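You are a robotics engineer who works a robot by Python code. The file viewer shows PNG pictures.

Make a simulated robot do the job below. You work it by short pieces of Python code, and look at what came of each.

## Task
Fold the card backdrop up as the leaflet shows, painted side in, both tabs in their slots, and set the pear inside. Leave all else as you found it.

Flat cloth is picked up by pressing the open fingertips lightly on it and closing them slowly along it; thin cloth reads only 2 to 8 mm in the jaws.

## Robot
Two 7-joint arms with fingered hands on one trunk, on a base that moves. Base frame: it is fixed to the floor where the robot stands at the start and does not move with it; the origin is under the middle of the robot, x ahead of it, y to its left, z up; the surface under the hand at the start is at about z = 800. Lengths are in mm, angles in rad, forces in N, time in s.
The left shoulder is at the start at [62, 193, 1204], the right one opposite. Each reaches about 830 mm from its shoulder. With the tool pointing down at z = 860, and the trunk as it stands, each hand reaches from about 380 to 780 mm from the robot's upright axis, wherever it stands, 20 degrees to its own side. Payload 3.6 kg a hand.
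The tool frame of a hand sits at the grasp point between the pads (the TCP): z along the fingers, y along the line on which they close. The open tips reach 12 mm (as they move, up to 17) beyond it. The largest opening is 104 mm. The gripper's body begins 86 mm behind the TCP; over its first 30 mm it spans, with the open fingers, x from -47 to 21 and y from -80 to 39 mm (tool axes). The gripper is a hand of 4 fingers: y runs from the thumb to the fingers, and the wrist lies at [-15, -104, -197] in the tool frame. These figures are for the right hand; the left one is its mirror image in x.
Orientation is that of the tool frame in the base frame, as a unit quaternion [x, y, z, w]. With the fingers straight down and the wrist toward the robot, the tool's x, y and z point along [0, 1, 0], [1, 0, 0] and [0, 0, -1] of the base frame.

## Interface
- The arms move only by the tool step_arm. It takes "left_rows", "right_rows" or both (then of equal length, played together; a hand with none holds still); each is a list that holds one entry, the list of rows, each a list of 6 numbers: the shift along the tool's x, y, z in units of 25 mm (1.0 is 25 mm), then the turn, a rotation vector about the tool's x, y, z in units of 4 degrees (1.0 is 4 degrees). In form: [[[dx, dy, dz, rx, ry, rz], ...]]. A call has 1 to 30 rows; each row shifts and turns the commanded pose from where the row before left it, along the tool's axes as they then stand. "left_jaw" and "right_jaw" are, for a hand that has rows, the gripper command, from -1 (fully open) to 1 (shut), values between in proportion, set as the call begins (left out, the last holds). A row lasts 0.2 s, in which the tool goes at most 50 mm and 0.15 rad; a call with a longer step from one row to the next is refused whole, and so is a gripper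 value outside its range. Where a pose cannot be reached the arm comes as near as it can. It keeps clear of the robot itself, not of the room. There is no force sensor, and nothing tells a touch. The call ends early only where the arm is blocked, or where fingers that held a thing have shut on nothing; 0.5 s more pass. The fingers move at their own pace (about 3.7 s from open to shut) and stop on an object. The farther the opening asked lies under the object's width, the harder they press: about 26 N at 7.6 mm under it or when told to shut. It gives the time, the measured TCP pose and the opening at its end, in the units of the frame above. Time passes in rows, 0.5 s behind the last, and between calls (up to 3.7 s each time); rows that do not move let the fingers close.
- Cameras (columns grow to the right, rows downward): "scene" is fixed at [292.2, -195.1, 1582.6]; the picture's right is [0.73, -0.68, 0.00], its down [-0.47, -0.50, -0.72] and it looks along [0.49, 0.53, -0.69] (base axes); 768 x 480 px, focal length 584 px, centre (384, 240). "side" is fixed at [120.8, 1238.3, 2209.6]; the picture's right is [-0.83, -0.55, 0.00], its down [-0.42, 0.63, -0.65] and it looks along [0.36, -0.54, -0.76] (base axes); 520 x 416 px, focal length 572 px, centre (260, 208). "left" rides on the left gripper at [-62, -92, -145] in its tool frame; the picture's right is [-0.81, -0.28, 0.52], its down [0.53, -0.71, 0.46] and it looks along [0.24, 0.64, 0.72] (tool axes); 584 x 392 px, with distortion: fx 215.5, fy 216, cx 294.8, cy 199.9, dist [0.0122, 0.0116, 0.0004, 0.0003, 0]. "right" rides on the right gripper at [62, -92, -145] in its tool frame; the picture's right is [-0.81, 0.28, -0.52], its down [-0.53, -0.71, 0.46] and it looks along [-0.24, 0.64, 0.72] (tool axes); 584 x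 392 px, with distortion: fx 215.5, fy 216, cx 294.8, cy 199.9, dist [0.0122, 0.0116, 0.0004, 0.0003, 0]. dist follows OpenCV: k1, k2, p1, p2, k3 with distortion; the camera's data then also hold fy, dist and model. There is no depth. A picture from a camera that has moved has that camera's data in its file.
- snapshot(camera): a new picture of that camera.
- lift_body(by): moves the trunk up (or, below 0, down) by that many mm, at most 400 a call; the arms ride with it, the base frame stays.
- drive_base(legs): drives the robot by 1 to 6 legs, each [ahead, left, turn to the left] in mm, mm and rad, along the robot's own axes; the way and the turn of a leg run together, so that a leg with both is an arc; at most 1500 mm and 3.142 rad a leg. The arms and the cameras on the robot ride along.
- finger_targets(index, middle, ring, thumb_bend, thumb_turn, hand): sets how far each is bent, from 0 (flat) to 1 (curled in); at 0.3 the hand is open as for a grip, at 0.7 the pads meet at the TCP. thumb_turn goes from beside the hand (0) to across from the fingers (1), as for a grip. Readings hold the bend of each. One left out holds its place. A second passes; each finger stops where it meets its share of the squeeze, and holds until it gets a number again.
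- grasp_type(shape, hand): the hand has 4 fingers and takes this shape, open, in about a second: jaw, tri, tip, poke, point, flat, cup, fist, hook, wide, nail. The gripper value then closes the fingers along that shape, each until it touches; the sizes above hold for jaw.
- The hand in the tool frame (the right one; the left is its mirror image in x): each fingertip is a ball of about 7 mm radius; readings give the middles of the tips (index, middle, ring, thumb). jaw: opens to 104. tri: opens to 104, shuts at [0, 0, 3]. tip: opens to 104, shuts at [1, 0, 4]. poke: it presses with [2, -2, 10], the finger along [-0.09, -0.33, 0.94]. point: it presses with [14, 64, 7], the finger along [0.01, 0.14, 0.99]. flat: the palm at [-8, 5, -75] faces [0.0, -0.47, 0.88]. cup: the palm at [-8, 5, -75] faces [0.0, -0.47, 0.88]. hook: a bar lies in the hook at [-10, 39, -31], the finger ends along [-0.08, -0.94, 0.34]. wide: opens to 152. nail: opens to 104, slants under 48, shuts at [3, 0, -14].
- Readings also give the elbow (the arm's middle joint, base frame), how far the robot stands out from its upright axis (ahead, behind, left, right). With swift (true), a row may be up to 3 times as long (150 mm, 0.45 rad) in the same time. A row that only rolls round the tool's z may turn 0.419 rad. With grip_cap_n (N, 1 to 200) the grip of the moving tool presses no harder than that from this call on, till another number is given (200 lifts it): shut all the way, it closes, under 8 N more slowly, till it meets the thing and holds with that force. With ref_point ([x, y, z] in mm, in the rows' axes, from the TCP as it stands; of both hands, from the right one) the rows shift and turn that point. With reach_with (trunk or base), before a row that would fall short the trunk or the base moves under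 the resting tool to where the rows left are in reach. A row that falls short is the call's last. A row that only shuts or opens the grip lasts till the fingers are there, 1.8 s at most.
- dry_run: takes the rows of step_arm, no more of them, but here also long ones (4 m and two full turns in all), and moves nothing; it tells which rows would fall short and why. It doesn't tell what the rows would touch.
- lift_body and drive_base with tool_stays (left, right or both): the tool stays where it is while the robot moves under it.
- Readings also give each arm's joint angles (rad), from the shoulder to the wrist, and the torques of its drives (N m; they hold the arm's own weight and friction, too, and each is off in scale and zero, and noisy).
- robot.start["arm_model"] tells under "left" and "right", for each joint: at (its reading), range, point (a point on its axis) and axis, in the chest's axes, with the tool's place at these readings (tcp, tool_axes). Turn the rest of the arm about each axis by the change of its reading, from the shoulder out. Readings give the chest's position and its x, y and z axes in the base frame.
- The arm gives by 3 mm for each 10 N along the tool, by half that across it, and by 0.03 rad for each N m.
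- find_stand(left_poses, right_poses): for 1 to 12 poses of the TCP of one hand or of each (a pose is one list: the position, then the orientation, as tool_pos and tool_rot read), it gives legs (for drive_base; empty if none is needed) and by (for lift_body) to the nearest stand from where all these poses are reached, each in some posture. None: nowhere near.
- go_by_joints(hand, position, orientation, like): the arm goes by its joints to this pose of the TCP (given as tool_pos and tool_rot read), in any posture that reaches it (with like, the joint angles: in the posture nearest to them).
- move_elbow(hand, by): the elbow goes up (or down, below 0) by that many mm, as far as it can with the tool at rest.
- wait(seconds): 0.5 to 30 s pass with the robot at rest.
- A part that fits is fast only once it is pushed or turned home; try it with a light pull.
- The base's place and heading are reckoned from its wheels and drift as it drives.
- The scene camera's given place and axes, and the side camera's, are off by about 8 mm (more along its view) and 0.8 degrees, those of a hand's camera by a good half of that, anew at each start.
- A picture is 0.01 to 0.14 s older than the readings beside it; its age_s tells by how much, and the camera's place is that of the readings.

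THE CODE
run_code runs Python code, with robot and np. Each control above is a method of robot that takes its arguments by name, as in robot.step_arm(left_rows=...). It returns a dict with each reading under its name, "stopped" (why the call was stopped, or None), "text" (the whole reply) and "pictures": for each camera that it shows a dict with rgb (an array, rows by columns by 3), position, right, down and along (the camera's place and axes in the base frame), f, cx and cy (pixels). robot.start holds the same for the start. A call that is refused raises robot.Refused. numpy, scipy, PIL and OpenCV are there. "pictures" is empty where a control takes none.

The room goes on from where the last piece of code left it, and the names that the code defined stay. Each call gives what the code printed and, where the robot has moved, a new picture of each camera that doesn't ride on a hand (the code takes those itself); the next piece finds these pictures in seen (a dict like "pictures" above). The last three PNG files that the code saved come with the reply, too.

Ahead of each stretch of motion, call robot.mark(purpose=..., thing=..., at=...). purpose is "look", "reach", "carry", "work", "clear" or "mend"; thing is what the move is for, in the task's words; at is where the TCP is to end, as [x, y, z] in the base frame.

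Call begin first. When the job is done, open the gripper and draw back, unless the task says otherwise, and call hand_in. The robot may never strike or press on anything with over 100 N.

Request:
begin()

```text
The code runs in /workdir/runs/start0.
t: 0.0
left_tool_pos: [375.8, 282.3, 931.3]
left_tool_rot: [0.707, 0.707, 0.0, 0.0]
left_finger_gap: 103.8
left_shape: jaw
left_bend: [0.3, 0.3, 0.3, 0.3, 0.97]
left_fingertips: [[-6.4, 58.0, 3.6], [11.0, 59.6, 3.5], [27.7, 60.3, -0.2], [0.0, -58.7, 2.1]]
left_joint angles: [0.335, 0.529, 0.284, 2.496, 0.588, -1.749, 0.265]
left_joint torques: [4.31, 6.52, 3.12, 4.33, -0.16, 0.74, -0.04]
left_elbow: [63.8, 357.2, 940.4]
right_tool_pos: [519.4, -108.6, 934.4]
right_tool_rot: [0.707, 0.707, -0.001, 0.0]
right_finger_gap: 103.6
right_shape: jaw
right_bend: [0.3, 0.3, 0.3, 0.3, 0.97]
right_fingertips: [[6.4, 57.3, 3.2], [-11.6, 59.1, 3.7], [-27.9, 59.3, 0.2], [0.1, -58.2, 1.8]]
right_joint angles: [0.908, 0.178, -0.368, 2.033, 0.105, -1.806, 0.419]
right_joint torques: [11.15, -0.01, 2.94, 3.76, -0.22, 0.46, 0.15]
right_elbow: [228.0, -236.2, 939.9]
trunk travel left (down, up): [-435.0, 101.0]
robot x, y, heading: [-3.2, 3.6, -0.0]
stands out: [594.0, 260.0, 428.0, 300.0]
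chest position: [43.4, 0.9, 1212.8]
chest axes: [[0.9067, 0.0, -0.4218], [0.0, 1.0, 0.0], [0.4218, 0.0, 0.9067]]
at 0 s; pictures: scene, side
```

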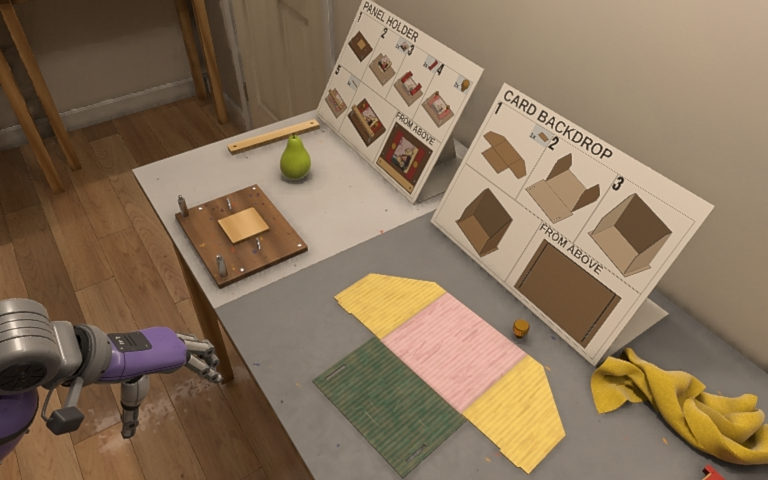

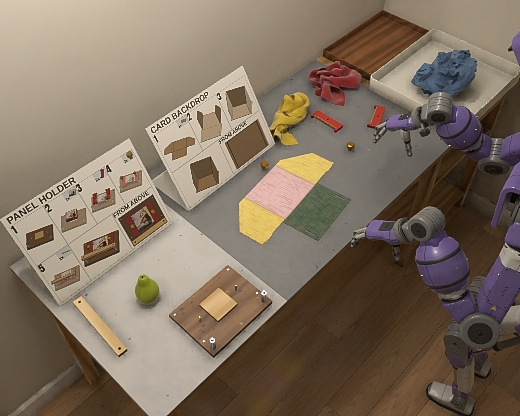

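```python
from PIL import Image
import cv2, json
print(robot.start.keys())
for k,v in robot.start.items():
    if k not in('pictures','text'): print(k, v)
P=robot.start['pictures']
for c in P:
    print(c,{k:v for k,v in P[c].items() if k!='rgb'})
def crop(img,box,s,name):
    im=Image.fromarray(np.asarray(img).astype(np.uint8)).crop(box)
    im=im.resize((int(im.width*s),int(im.height*s)),Image.LANCZOS); im.save(name)
sc=P['scene']['rgb']
crop(sc,(420,70,730,380),4,'a.png')
crop(sc,(300,250,590,480),4.5,'b.png')
```

```text
dict_keys(['stopped', 'text', 't', 'left_tool_pos', 'left_tool_rot', 'left_finger_gap', 'left_shape', 'left_bend', 'left_fingertips', 'left_joint angles', 'left_joint torques', 'left_elbow', 'right_tool_pos', 'right_tool_rot', 'right_finger_gap', 'right_shape', 'right_bend', 'right_fingertips', 'right_joint angles', 'right_joint torques', 'right_elbow', 'trunk travel left (down, up)', 'robot x, y, heading', 'stands out', 'chest position', 'chest axes', 'pictures', 'arm_model'])
stopped None
t 0.0
left_tool_pos [375.8, 282.3, 931.3]
left_tool_rot [0.707, 0.707, 0.0, 0.0]
left_finger_gap 103.8
left_shape jaw
left_bend [0.3, 0.3, 0.3, 0.3, 0.97]
left_fingertips [[-6.4, 58.0, 3.6], [11.0, 59.6, 3.5], [27.7, 60.3, -0.2], [0.0, -58.7, 2.1]]
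left_joint angles [0.335, 0.529, 0.284, 2.496, 0.588, -1.749, 0.265]
left_joint torques [4.31, 6.52, 3.12, 4.33, -0.16, 0.74, -0.04]
left_elbow [63.8, 357.2, 940.4]
right_tool_pos [519.4, -108.6, 934.4]
right_tool_rot [0.707, 0.707, -0.001, 0.0]
right_finger_gap 103.6
right_shape jaw
right_bend [0.3, 0.3, 0.3, 0.3, 0.97]
right_fingertips [[6.4, 57.3, 3.2], [-11.6, 59.1, 3.7], [-27.9, 59.3, 0.2], [0.1, -58.2, 1.8]]
right_joint angles [0.908, 0.178, -0.368, 2.033, 0.105, -1.806, 0.419]
right_joint torques [11.15, -0.01, 2.94, 3.76, -0.22, 0.46, 0.15]
right_elbow [228.0, -236.2, 939.9]
trunk travel left (down, up) [-435.0, 101.0]
robot x, y, heading [-3.2, 3.6, -0.0]
stands out [594.0, 260.0, 428.0, 300.0]
chest position [43.4, 0.9, 1212.8]
chest axes [[0.9067, 0.0, -0.4218], [0.0, 1.0, 0.0], [0.4218, 0.0, 0.9067]]
arm_model {'left': {'at': [0.33423, 0.52849, 0.28379, 2.49652, 0.58748, -1.7483, 0.26477], 'range': [[-1.15192, 2.96706], [-0.40143, 2.56563], [-2.56563, 2.56563], [0.03491, 2.51327], [-2.86234, 2.86234], [-2.00713, 2.00713], [-3.00197, 3.00197]], 'point': [[20.0, 124.6, 0.0], [20.0, 192.6, 0.0], [46.5, 239.8, -76.4], [133.5, 357.0, -241.4], [185.3, 347.7, -160.4], [242.3, 297.3, 20.1], [290.9, 297.3, -5.8]], 'axis': [[0.0, -1.0, 0.0], [0.9446, 0.0, 0.3281], [-0.2833, -0.5042, 0.8158], [0.4233, -0.829, -0.3654], [-0.291, 0.2575, -0.9214], [-0.1231, -0.9652, -0.2309], [-0.8825, 0.0001, 0.4703]], 'slides': [False, False, False, False, False, False, False], 'tcp': [420.2, 282.3, -114.7], 'tool_axes': [[0.0, 1.0, -0.0001], [0.9067, 0.0, 0.4217], [0.4217, -0.0001, -0.9067]]}, 'right': {'at': [0.90775, 0.17802, -0.36739, 2.03348, 0.10385, -1.80554, 0.41888], 'range': [[-1.15192, 2.96706], [-0.40143, 2.56563], [-2.56563, 2.56563], [0.03491, 2.51327], [-2.86234, 2.86234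], [-2.00713, 2.00713], [-3.00197, 3.00197]], 'point': [[20.0, -124.6, 0.0], [20.0, -192.6, 0.0], [92.6, -209.2, -56.7], [280.2, -237.6, -168.7], [328.2, -201.1, -93.1], [369.9, -123.7, 81.9], [418.4, -123.7, 56.0]], 'axis': [[0.0, -1.0, 0.0], [-0.6155, 0.0, -0.7882], [0.7757, -0.1771, -0.6057], [0.0908, -0.9185, 0.3849], [0.2127, 0.3955, 0.8935], [0.1912, -0.9136, 0.3588], [0.8824, -0.0001, -0.4704]], 'slides': [False, False, False, False, False, False, False], 'tcp': [547.7, -108.7, -52.9], 'tool_axes': [[0.0001, 1.0, 0.0], [0.9068, -0.0001, 0.4216], [0.4216, 0.0, -0.9068]]}}
scene {'position': array([ 292.2, -195.1, 1582.6]), 'right': array([ 0.7322, -0.6811,  0.    ]), 'down': array([-0.4695, -0.5047, -0.7244]), 'along': array([ 0.4934,  0.5304, -0.6894]), 'f': 584.2, 'cx': 384.0, 'cy': 240.0, 'age_s': 0.085}
right {'position': array([ 426.1,  -46.9, 1078.4]), 'right': array([ 0.2748, -0.811 ,  0.5166]), 'down': array([-0.7133, -0.5321, -0.4561]), 'along': array([ 0.6447, -0.2432, -0.7247]), 'f': 215.5, 'cx': 294.8, 'cy': 199.9, 'fy': 216.0, 'dist': array([0.0122, 0.0116, 0.0004, 0.0003, 0.    ]), 'model': 'radial', 'age_s': 0.033}
left {'position': array([ 284.5,  219.9, 1075.7]), 'right': array([-0.2752, -0.8097, -0.5183]), 'down': array([-0.7123,  0.5339, -0.4557]), 'along': array([ 0.6457,  0.2438, -0.7236]), 'f': 215.5, 'cx': 294.8, 'cy': 199.9, 'fy': 216.0, 'dist': array([0.0122, 0.0116, 0.0004, 0.0003, 0.    ]), 'model': 'radial', 'age_s': 0.029}
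side {'position': array([ 120.8, 1238.3, 2209.6]), 'right': array([-0.832 , -0.5547,  0.    ]), 'down': array([-0.4208,  0.6312, -0.6515]), 'along': array([ 0.3614, -0.5421, -0.7586]), 'f': 571.5, 'cx': 260.0, 'cy': 208.0, 'age_s': 0.045}
at 0 s; pictures: a.png, b.png
```

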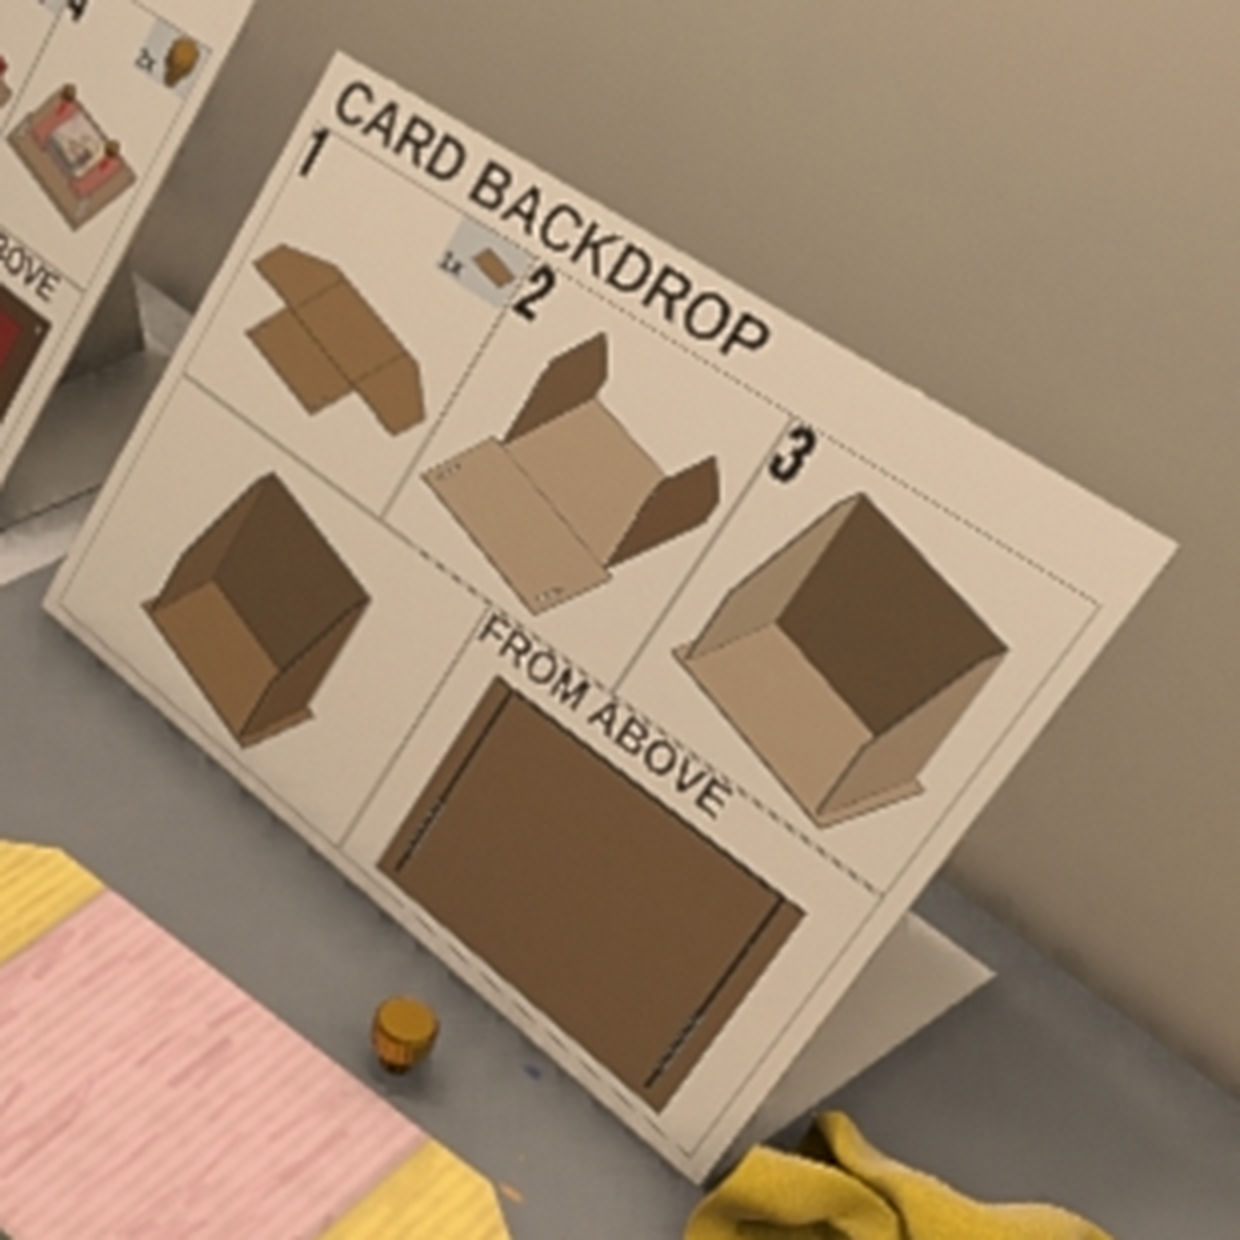

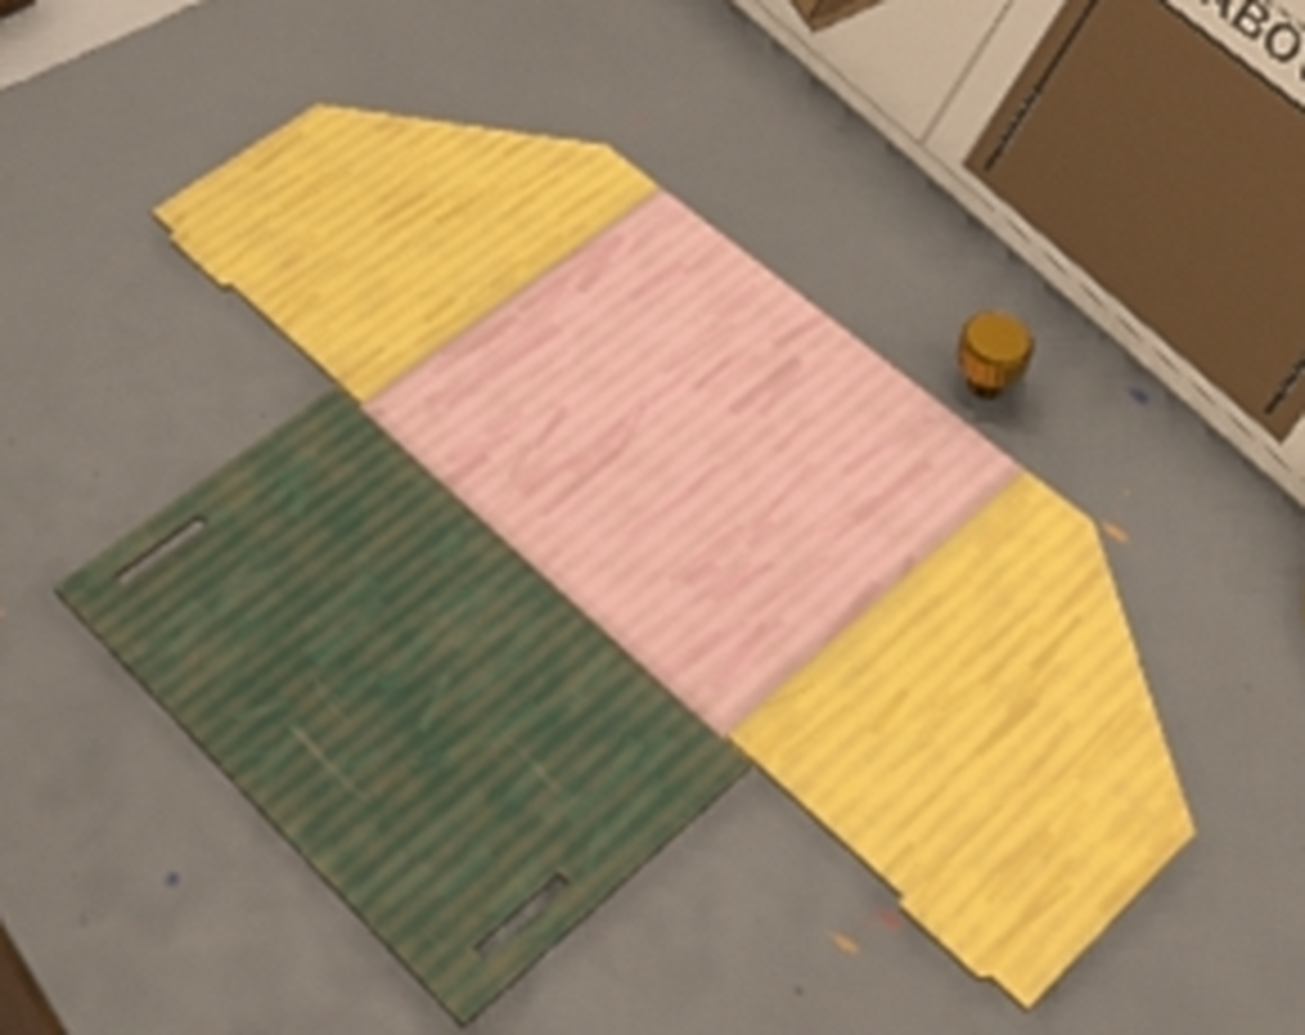

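```python
crop(P['left']['rgb'],(0,0,584,392),2.2,'a.png')
crop(P['right']['rgb'],(0,0,584,392),2.2,'b.png')
crop(P['side']['rgb'],(200,110,400,270),6,'c.png')
def ray(cam,u,v):
    f=cam['f']; fy=cam.get('fy',f)
    if 'dist' in cam:
        K=np.array([[f,0,cam['cx']],[0,fy,cam['cy']],[0,0,1]])
        x,y=cv2.undistortPoints(np.array([[[u,v]]],float),K,np.array(cam['dist']))[0,0]
    else:
        x=(u-cam['cx'])/f; y=(v-cam['cy'])/fy
    d=np.array(cam['right'])*x+np.array(cam['down'])*y+np.array(cam['along'])
    return np.array(cam['position'],float),d/np.linalg.norm(d)
def onz(cam,u,v,z=800):
    o,d=ray(cam,u,v); return o+d*(z-o[2])/d[2]
def proj(cam,p):
    q=np.array(p,float)-cam['position']
    X=np.array([q@cam['right'],q@cam['down'],q@cam['along']])
    x,y=X[0]/X[2],X[1]/X[2]
    if 'dist' in cam:
        k1,k2,p1,p2,k3=cam['dist']; r2=x*x+y*y; s=1+k1*r2+k2*r2*r2+k3*r2**3
        x,y=x*s+2*p1*x*y+p2*(r2+2*x*x), y*s+p1*(r2+2*y*y)+2*p2*x*y
    return np.array([cam['f']*x+cam['cx'],cam.get('fy',cam['f'])*y+cam['cy']])
def tri(obs):
    A=np.zeros((3,3));b=np.zeros(3)
    for cam,u,v in obs:
        o,d=ray(cam,u,v); M=np.eye(3)-np.outer(d,d); A+=M;b+=M@o
    p=np.linalg.solve(A,b)
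    return p,[np.round(proj(c,p)-[u,v],1) for c,u,v in obs]
np.set_printoptions(precision=1,suppress=True,linewidth=150)
pts={'fl_NL':(56,592),'fl_NR':(465,1024),'fl_FR':(753,765),'fl_FL':(338,388),'bk_BL':(362,406),'bk_BR':(727,737),'bk_TL':(661,189),'bk_TR':(1023,469),
'wL_top':(607,145),'wL_mid':(318,103),'wL_bot':(153,210),'wR_top':(1092,520),'wR_mid':(1195,831),'wR_bot':(1031,1008),
'slL_a':(118,580),'slL_b':(204,520),'slR_a':(478,953),'slR_b':(565,876),'tabL_a':(172,240),'tabL_b':(220,286),'tabR_a':(901,906),'tabR_b':(981,977),'knob':(985,395)}
scpts={k:(300+(u)/4.5-0.5,250+v/4.5-0.5) for k,(u,v) in pts.items()}
for k,(u,v) in scpts.items(): print(k,onz(P['scene'],u,v,802))
```

```text
fl_NL [553.9 249.7 802. ]
fl_NR [551.4  45.9 802. ]
fl_FR [679.9  43.5 802. ]
fl_FL [683.1 247.9 802. ]
bk_BL [684.1 236.  802. ]
bk_BR [681.3  56.  802. ]
bk_TL [841.7 233.1 802. ]
bk_TR [838.4  54.6 802. ]
wL_top [843.1 263.7 802. ]
wL_mid [773.7 359.7 802. ]
wL_bot [688.1 361.  802. ]
wR_top [838.6  24.9 802. ]
wR_mid [765.7 -67.9 802. ]
wR_bot [680.5 -67.5 802. ]
slL_a [572.5 239.  802. ]
slL_b [610.  237.5 802. ]
slR_a [569.8  59.1 802. ]
slR_b [607.5  58.4 802. ]
tabL_a [683.8 344.2 802. ]
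tabL_b [682.6 314.1 802. ]
tabR_a [677.2 -20.  802. ]
tabR_b [677.2 -51.1 802. ]
knob [854.7  84.1 802. ]
at 0 s; pictures: a.png, b.png, c.png
```

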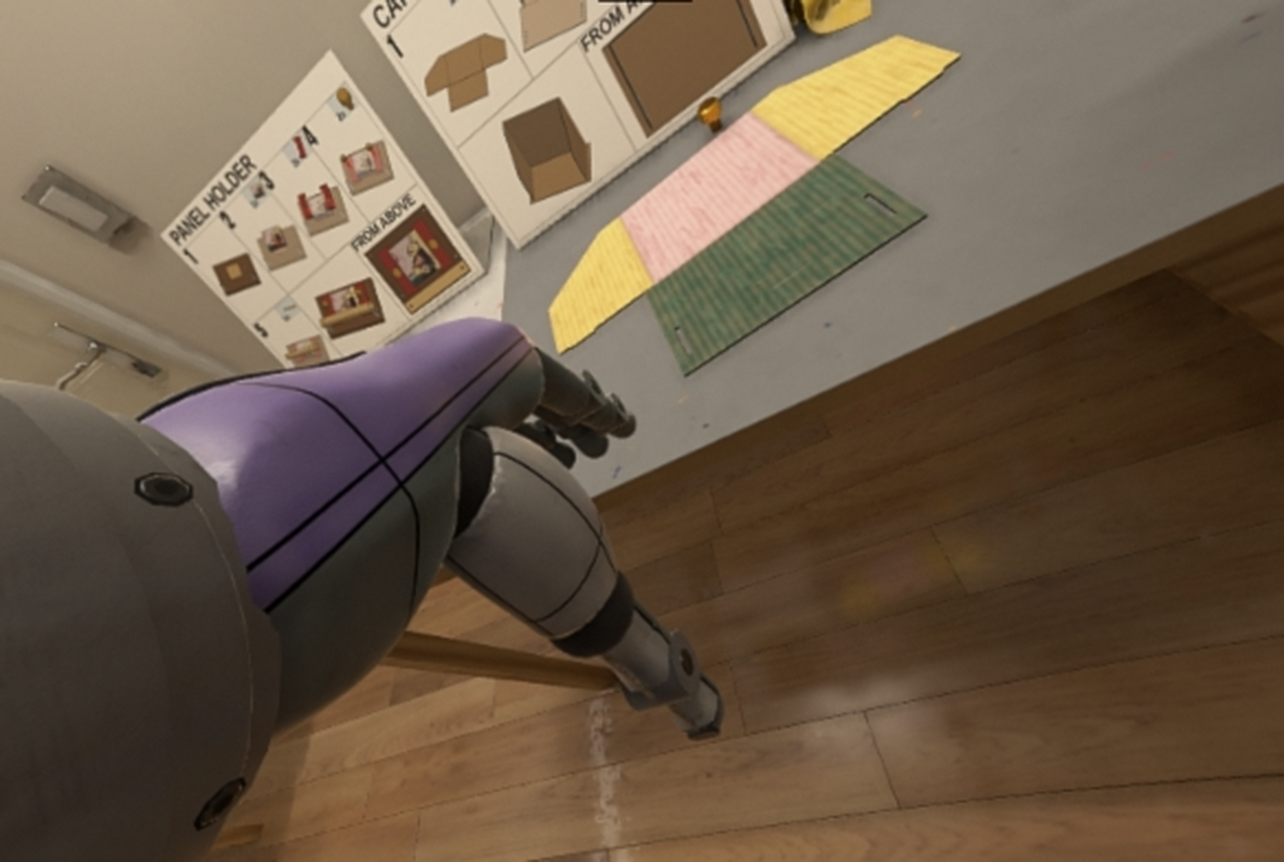

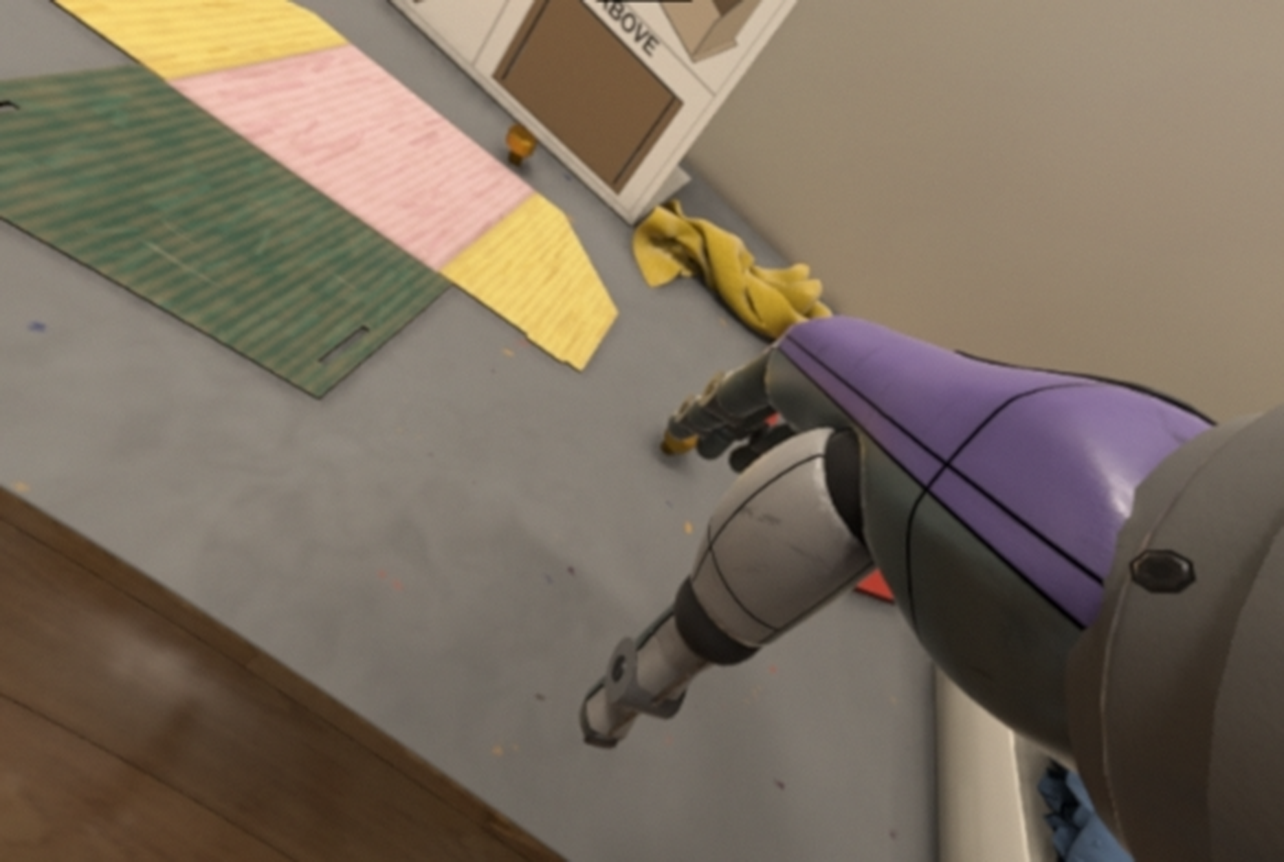

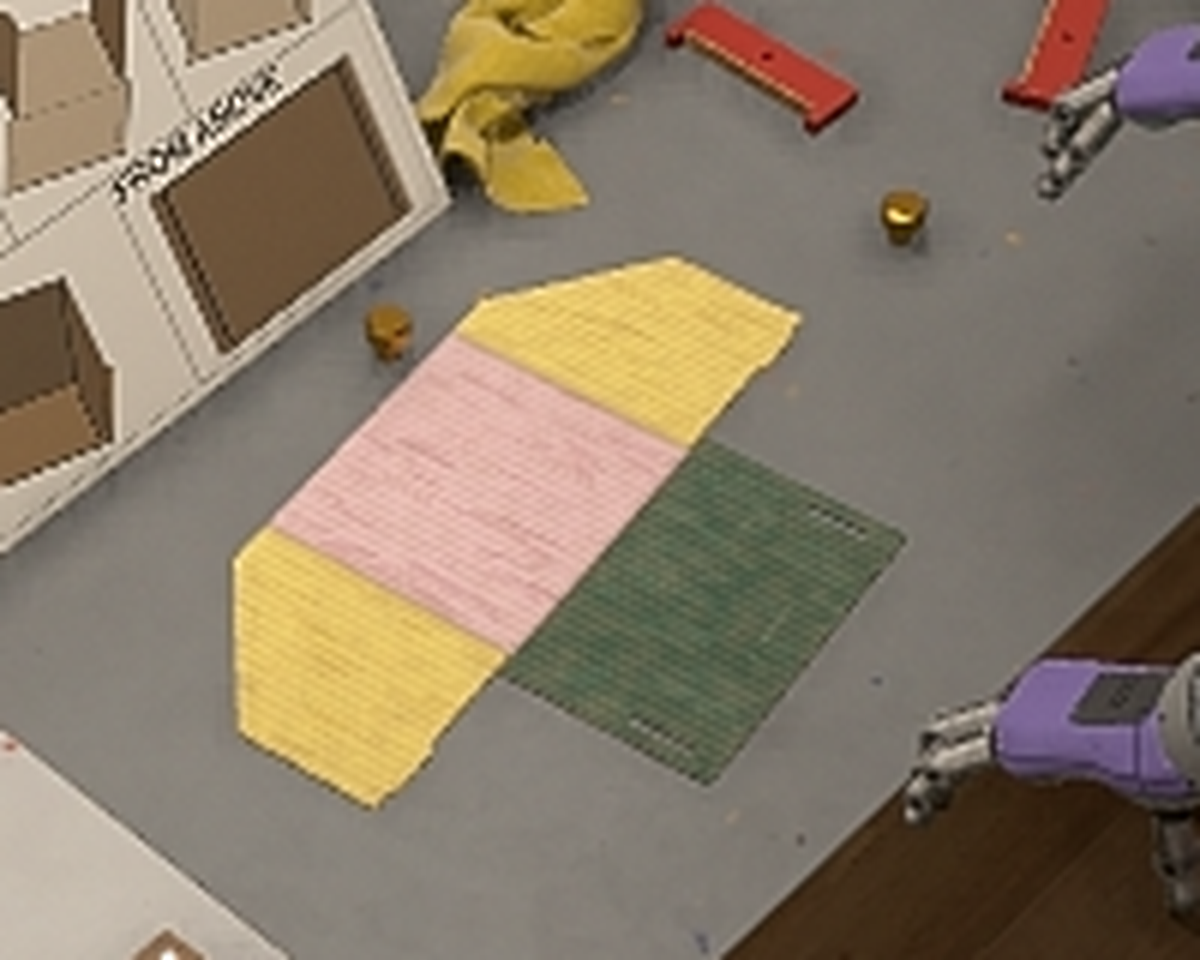

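```python
def multi(cam,n=6):
    ims=[];
    for i in range(n):
        r=robot.snapshot(camera=cam); c=r['pictures'][cam]; ims.append(np.asarray(c['rgb'],float))
    c=dict(c); c['rgb']=np.mean(ims,0); return c
M={c:multi(c) for c in ['scene','side','left','right']}
crop(M['left']['rgb'],(235,0,455,185),6,'a.png')
crop(M['right']['rgb'],(0,0,300,200),5,'b.png')
crop(M['scene']['rgb'],(120,100,400,320),5,'c.png')
for c in M: print(c,M[c]['position'],M[c]['along']*1000)
```

```text
scene [ 292.2 -195.1 1582.6] [ 493.4  530.4 -689.4]
side [ 120.8 1238.3 2209.6] [ 361.4 -542.1 -758.6]
left [ 284.5  219.9 1075.7] [ 645.7  243.8 -723.6]
right [ 426.1  -46.9 1078.4] [ 644.7 -243.2 -724.7]
at 0 s; pictures: a.png, b.png, c.png
```

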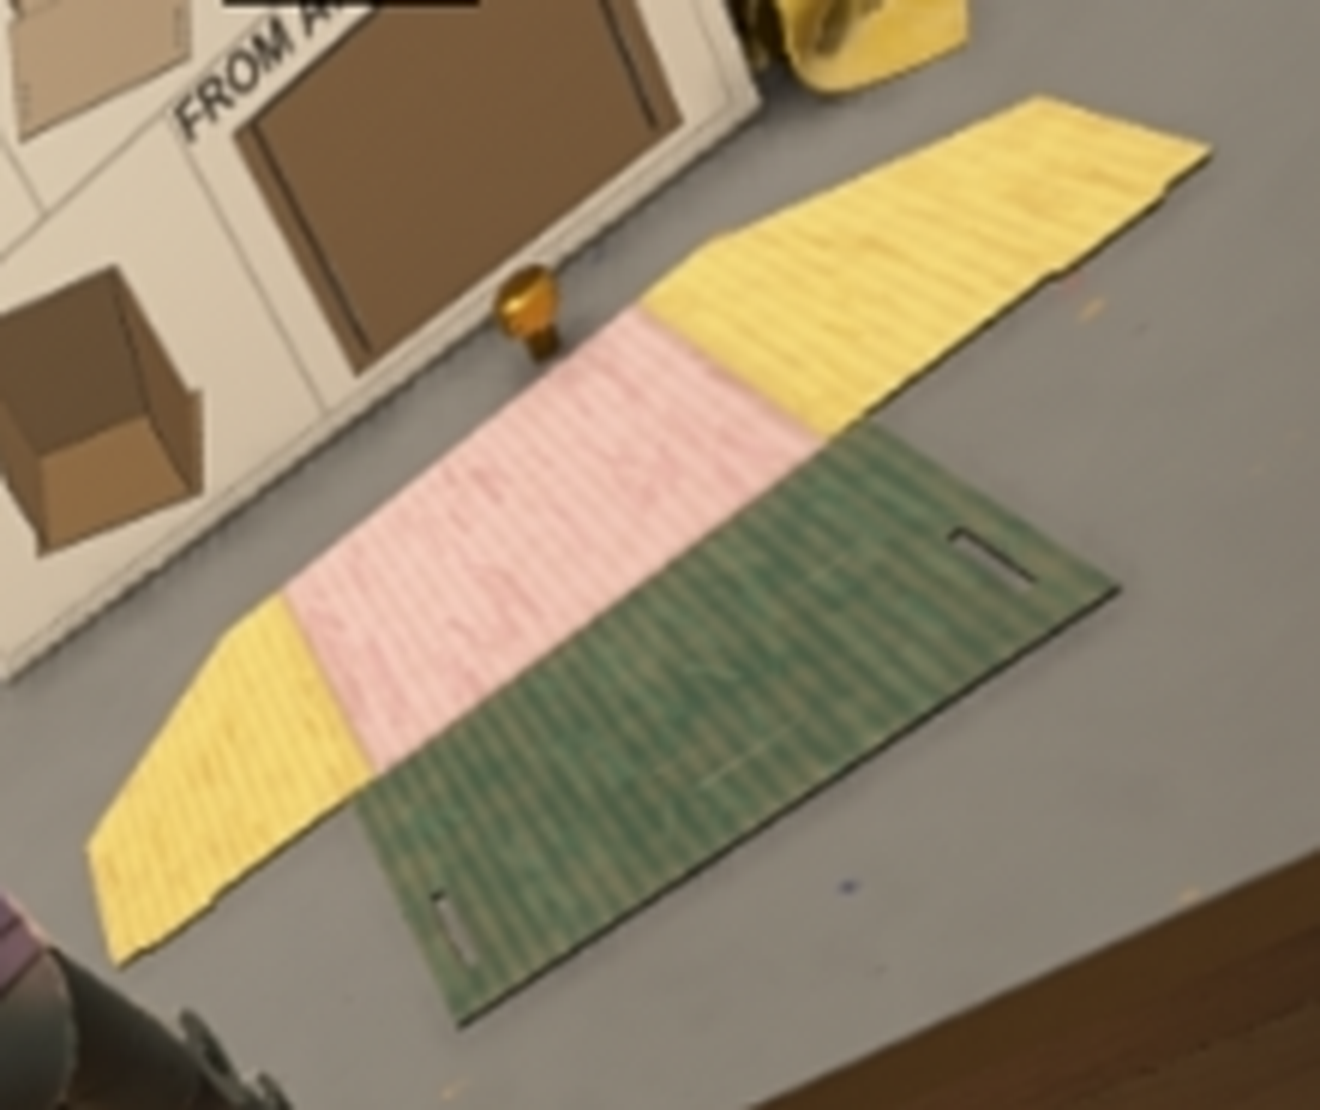

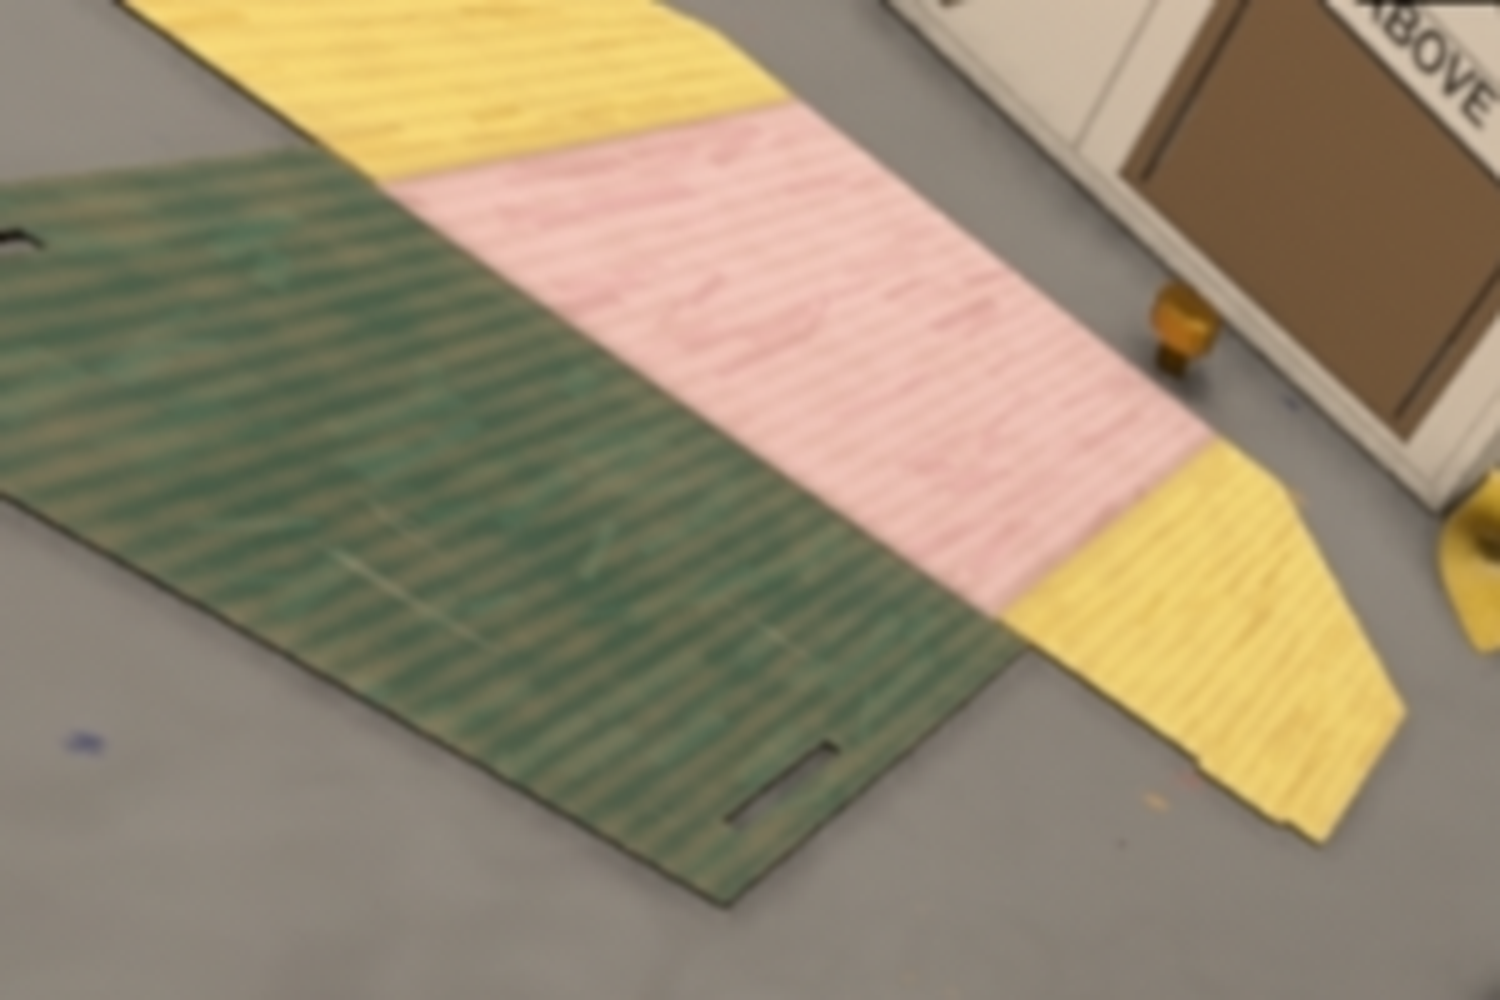

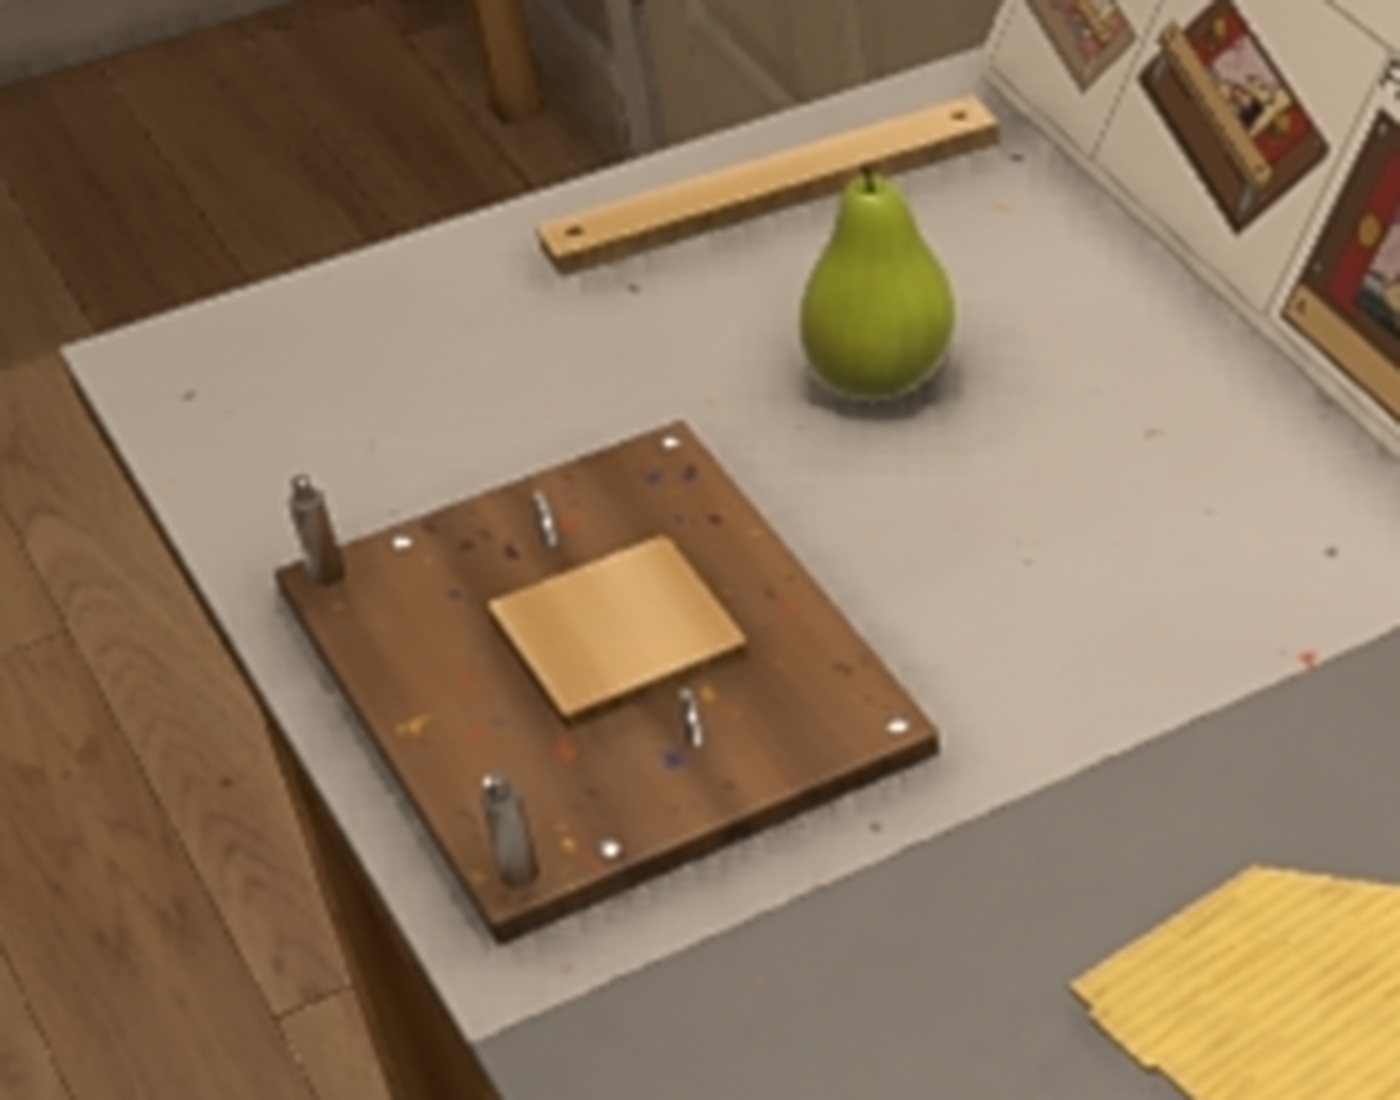

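```python
from scipy.spatial.transform import Rotation as R
from scipy.optimize import least_squares
def cv(d,x0,y0,s): return {k:(x0+u/s,y0+v/s) for k,(u,v) in d.items()}
O={}
O['scene']=cv({**{k:v for k,v in pts.items() if k[:2]!='sl' and k!='knob'},'blue':(172,879),'or1':(845,942),'blue2':(1139,395),'dot1':(798,991)},300,250,4.5)
O['left']=cv({'fl_NL':(459,1024),'fl_NR':(1120,586),'bk_BL':(376,775),'bk_BR':(825,441),'bk_TL':(281,592),'bk_TR':(640,301),'wL_top':(224,634),'wL_mid':(86,849),'wL_bot':(116,967),'wR_top':(706,245),'wR_mid':(1039,95),'wR_bot':(1214,149),'blue':(849,886),'or1':(1090,309),'dot1':(1143,327)},235,0,6)
O['right']=cv({'fl_NR':(726,903),'fl_FR':(1030,648),'bk_BL':(380,185),'bk_BR':(997,616),'bk_TL':(797,99),'bk_TR':(1216,434),'wL_top':(716,30),'wR_top':(1285,486),'wR_mid':(1407,712),'wR_bot':(1324,843),'blue':(85,743),'or1':(1156,800),'blue2':(1291,403),'dot1':(1122,843),'tabR_a':(1197,767),'tabR_b':(1280,824)},0,0,5)
O['side']=cv({'fl_NL':(708,786),'fl_NR':(907,538),'bk_BL':(510,657),'bk_BR':(690,448),'bk_TL':(271,524),'bk_TR':(457,332),'wL_top':(235,559),'wL_mid':(239,733),'wL_bot':(376,809),'wR_top':(483,299),'wR_mid':(675,256),'wR_bot':(803,317),'blue':(877,681),'or1':(793,391)},200,110,6)
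def corr(cam,e):
    c=dict(cam); B=np.array([cam['right'],cam['down'],cam['along']]).T
    u,_,vt=np.linalg.svd(B); B=u@vt
    B2=B@R.from_rotvec(e[3:]).as_matrix()
    c['position']=np.array(cam['position'])+B@e[:3]; c['right'],c['down'],c['along']=B2.T
    return c
cams=['scene','side','left','right']
names=sorted({k for c in O for k in O[c] if sum(k in O[d] for d in O)>=2})
flat={'fl_NL':2,'fl_NR':2,'fl_FR':2,'bk_BL':2,'bk_BR':2,'blue':0,'or1':0,'blue2':0,'dot1':0}
def res(x):
    E=x[:24].reshape(4,6); Q=x[25:].reshape(-1,3); zt=x[24]; r=[]
    for i,c in enumerate(cams):
        cc=corr(M[c],E[i]); s=1 if i<2 else .55
        r+=list(E[i,:3]/(np.array([5,5,8])*s))+list(E[i,3:]/(0.009*s))
        for j,n in enumerate(names):
            if n in O[c]: r+=list((proj(cc,Q[j])-O[c][n])/0.35)
    for j,n in enumerate(names):
        if n in flat: r.append((Q[j,2]-zt-flat[n])/0.4)
    r.append((zt-800)/3)
    return np.array(r)
x0=np.r_[np.zeros(24),800,np.concatenate([onz(M['scene'],*O['scene'][n]) for n in names])]
s=least_squares(res,x0,x_scale='jac')
E={c:s.x[:24].reshape(4,6)[i] for i,c in enumerate(cams)}
print(s.cost,len(s.fun),s.x[24]); 
for c in E: print(c,E[c][:3],np.degrees(E[c][3:]))
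Q0=dict(zip(names,s.x[25:].reshape(-1,3)))
for n in names: print(n,Q0[n])
```

```text
23.380622533197897 162 799.2868566970897
scene [ 0.1 -8.6  1.9] [0.1 0.3 0.3]
side [-0.7 -2.2 -0.2] [-0.4 -0.2  0.1]
left [ 2.7 -1.  -3.7] [0.2 0.1 0.1]
right [-2.7  0.4  0.6] [ 0.1 -0.3 -0.1]
bk_BL [697.4 242.6 801.4]
bk_BR [693.4  61.6 801.4]
bk_TL [855.1 238.3 802.6]
bk_TR [849.4  58.2 803.5]
blue [527.5 149.6 799.3]
blue2 [911.2  49.8 799.3]
dot1 [644.5 -10.6 799.5]
fl_FR [691.1  48.5 801.2]
fl_NL [566.3 258.  801.1]
fl_NR [561.7  52.1 801.1]
or1 [667.4 -10.3 799.3]
tabR_a [689.1 -14.7 799.7]
tabR_b [688.  -46.9 801. ]
wL_bot [700.8 367.1 802.7]
wL_mid [787.3 366.  802.3]
wL_top [857.3 269.1 802.5]
wR_bot [691.  -63.3 801.6]
wR_mid [776.4 -64.6 802.8]
wR_top [850.2  27.3 803.1]
at 0 s; pictures: none, as the robot has not moved
```

```python
C={c:corr(M[c],E[c]) for c in cams}
S,D=C['scene'],C['side']
print('knob1 top',tri([(S,300+997/4.5,250+337/4.5),(D,200+388/6,110+322/6)]))
print('knob2',onz(D,200+903/6,110+238/6,800),onz(D,200+903/6,110+205/6,828))
print('pear mid',tri([(S,120+877/5,100+322/5),(D,147.5,293)]))
print('pear top',tri([(S,120+869/5,100+185/5),(D,143.5,276.5)]))
print('table edge',onz(S,120+62/5,100+349/5),onz(S,120+475/5,100+1040/5),onz(S,314,479))
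print('leaflet bottom',onz(S,420+45/4,70+607/4),onz(S,420+700/4,70+1185/4))
print('leaflet top',tri([(S,420+337/4,70+50/4),(D,143.5,122)]),tri([(S,420+1178/4,70+545/4),(D,242.5,66)]))
print('cloth',onz(S,591,378),onz(S,599,414))
print('board',[onz(S,120+u/5,100+v/5,815) for u,v in [(277,572),(683,420),(938,733),(500,922)]])
AM=robot.start['arm_model']
def fk(h,q,allp=False):
    m=AM[h]; Rr=np.eye(3); t=np.zeros(3); ps=[]
    for i in range(7):
        a=np.array(m['axis'][i]); a=a/np.linalg.norm(a); p=np.array(m['point'][i])
        ps.append(Rr@p+t)
        Ri=R.from_rotvec(a*(q[i]-m['at'][i])).as_matrix()
        t=t+Rr@(p-Ri@p); Rr=Rr@Ri
    p=Rr@np.array(m['tcp'])+t; Rt=Rr@np.array(m['tool_axes']).T
    return (p,Rt,ps) if allp else (p,Rt)
CA=np.array(robot.start['chest axes']).T; CP=np.array(robot.start['chest position'])
def ik(h,p,Rt,q0,cp,ca=CA,w=0.3):
    lo,hi=np.array(AM[h]['range']).T
    pl=ca.T@(np.array(p)-cp); Rl=ca.T@Rt
    def f(q):
        a,b=fk(h,q); return np.r_[a-pl,200*R.from_matrix(Rl.T@b).as_rotvec(),w*(q-q0)]
    s=least_squares(f,np.clip(q0,lo+.03,hi-.03),bounds=(lo+.02,hi-.02),max_nfev=60)
    return s.x,np.linalg.norm(s.fun[:6])
R0=np.array([[0,1,0],[1,0,0],[0,0,-1.]]).T
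def Rz(d): return R.from_euler('z',d,degrees=True).as_matrix()
def Ry(d): return R.from_euler('y',d,degrees=True).as_matrix()
def Rx(d): return R.from_euler('x',d,degrees=True).as_matrix()
np.set_printoptions(precision=2,suppress=True,linewidth=150)
for dx in (120,200,280):
  for dz in (0,):
    cp=CP+[dx,150,dz]; print('stand',dx,dz)
    q=np.array(robot.start['right_joint angles'])
    for p in ([735,-45,800],[735,-10,890],[735,80,915],[735,160,880]):
        q,e=ik('right',p,Rz(90)@R0,q,cp); print(' fold',p,q,round(e,1))
    for t0 in (15,35):
      for th in (0,30,60,90):
        a,b=95,90
        p=np.array([694,61,801])+Ry(-th)@np.array([a,0,b])
        q,e=ik('right',p,Ry(t0-th)@Rz(90)@R0,q,cp); print(' raise',t0,th,q,round(e,1))
```

```text
knob1 top (array([874.4,  92.5, 826.3]), [array([ 0., -0.]), array([0., 0.])])
knob2 [ 673.9 -155.1  800. ] [ 676. -152.  828.]
pear mid (array([869.6, 702. , 827.2]), [array([-0.7,  0.7]), array([-0.5, -0.6])])
pear top (array([872.3, 696.9, 900.5]), [array([-0.2,  0.2]), array([-0.2, -0.2])])
table edge [614.1 969.6 800. ] [534.8 492.  800. ] [471.8 134.7 800. ]
leaflet bottom [974.7 388.8 800. ] [912.1 -29.  800. ]
leaflet top (array([1124.5,  360.6, 1074.5]), [array([ 3.9, -4.6]), array([1.5, 3.2])]) (array([1059.5,  -52.3, 1062.7]), [array([ 0., -0.]), array([0., 0.])])
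cloth [888.4 -36.7 800. ] [842.5 -79.3 800. ]
board [array([602.5, 746.9, 815. ]), array([778.3, 717.6, 815. ]), array([739. , 490.1, 815. ]), array([565.8, 520.4, 815. ])]
stand 120 0
 fold [735, -45, 800] [ 1.59  0.25 -0.84  0.19  1.54 -1.38 -1.83] 7.9
 fold [735, -10, 890] [ 1.59  0.38 -0.84  0.68  1.54 -1.49 -1.44] 0.0
 fold [735, 80, 915] [ 1.61  0.27 -0.88  0.79  1.5  -1.44 -1.23] 0.0
 fold [735, 160, 880] [ 1.61  0.06 -0.92  0.6   1.45 -1.32 -1.25] 0.0
 raise 15 0 [ 1.75  0.07 -0.74  0.19  1.38 -1.45 -1.46] 54.7
 raise 15 30 [ 1.39  0.41 -0.69  1.26  1.29 -1.36 -1.17] 0.0
 raise 15 60 [ 0.91  0.64 -0.57  1.99  0.91 -1.   -1.09] 0.0
 raise 15 90 [ 0.34  0.62 -0.46  2.15  0.47 -0.36 -1.37] 0.0
 raise 35 0 [ 1.75  0.08 -0.73  0.19  1.4  -1.56 -1.28] 100.2
 raise 35 30 [ 1.64  0.21 -0.73  0.64  1.4  -1.59 -1.28] 0.0
 raise 35 60 [ 1.11  0.56 -0.58  1.79  1.14 -1.3  -1.01] 0.0
 raise 35 90 [ 0.54  0.66 -0.47  2.2   0.66 -0.79 -1.16] 0.0
stand 200 0
 fold [735, -45, 800] [ 1.09  0.39 -0.28  1.11  1.13 -1.63 -1.45] 0.0
 fold [735, -10, 890] [ 1.15  0.38 -0.28  1.33  1.16 -1.77 -1.2 ] 0.0
 fold [735, 80, 915] [ 1.2   0.23 -0.36  1.4   1.08 -1.76 -1.02] 0.0
 fold [735, 160, 880] [ 1.19  0.09 -0.46  1.29  0.97 -1.62 -0.99] 0.0
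 raise 15 0 [ 1.72  0.06 -0.61  0.19  1.26 -1.64 -1.45] 2.4
 raise 15 30 [ 1.1   0.41 -0.43  1.7   1.12 -1.56 -1.02] 0.0
 raise 15 60 [ 0.59  0.53 -0.32  2.29  0.78 -1.19 -1.13] 0.0
 raise 15 90 [ 0.02  0.59 -0.34  2.34  0.43 -0.34 -1.49] 0.0
 raise 35 0 [ 1.73  0.09 -0.94  0.19  1.63 -1.7  -1.27] 47.6
 raise 35 30 [ 1.44  0.51 -0.85  1.33  1.56 -1.5  -0.92] 0.0
 raise 35 60 [ 1.07  0.82 -0.74  2.12  1.15 -1.14 -0.76] 0.0
 raise 35 90 [ 0.37  0.86 -0.56  2.43  0.37 -0.7  -0.85] 0.0
stand 280 0
 fold [735, -45, 800] [ 0.85  0.63 -0.4   1.55  1.34 -1.5  -1.24] 0.0
 fold [735, -10, 890] [ 0.97  0.63 -0.4   1.74  1.38 -1.63 -0.98] 0.0
 fold [735, 80, 915] [ 1.07  0.46 -0.51  1.8   1.26 -1.65 -0.76] 0.0
 fold [735, 160, 880] [ 1.07  0.29 -0.65  1.71  1.1  -1.55 -0.72] 0.0
 raise 15 0 [ 1.28  0.32 -0.53  1.2   1.33 -1.76 -0.96] 0.0
 raise 15 30 [ 0.91  0.51 -0.39  2.05  1.13 -1.58 -0.85] 0.0
 raise 15 60 [ 0.29  0.16 -0.03  2.49  0.75 -1.48 -1.46] 14.2
 raise 15 90 [-0.34  0.53 -0.26  2.47  0.61 -0.24 -1.86] 0.0
 raise 35 0 [ 1.5   0.1  -0.37  0.52  1.14 -1.96 -1.11] 0.0
 raise 35 30 [ 1.03  0.31 -0.29  1.75  1.19 -1.9  -0.81] 0.0
 raise 35 60 [ 0.58  0.42 -0.21  2.42  0.92 -1.64 -0.94] 0.0
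 raise 35 90 [ 0.95  1.22 -1.59  2.49 -0.72 -0.62  0.31] 28.1
at 0 s; pictures: none, as the robot has not moved
```

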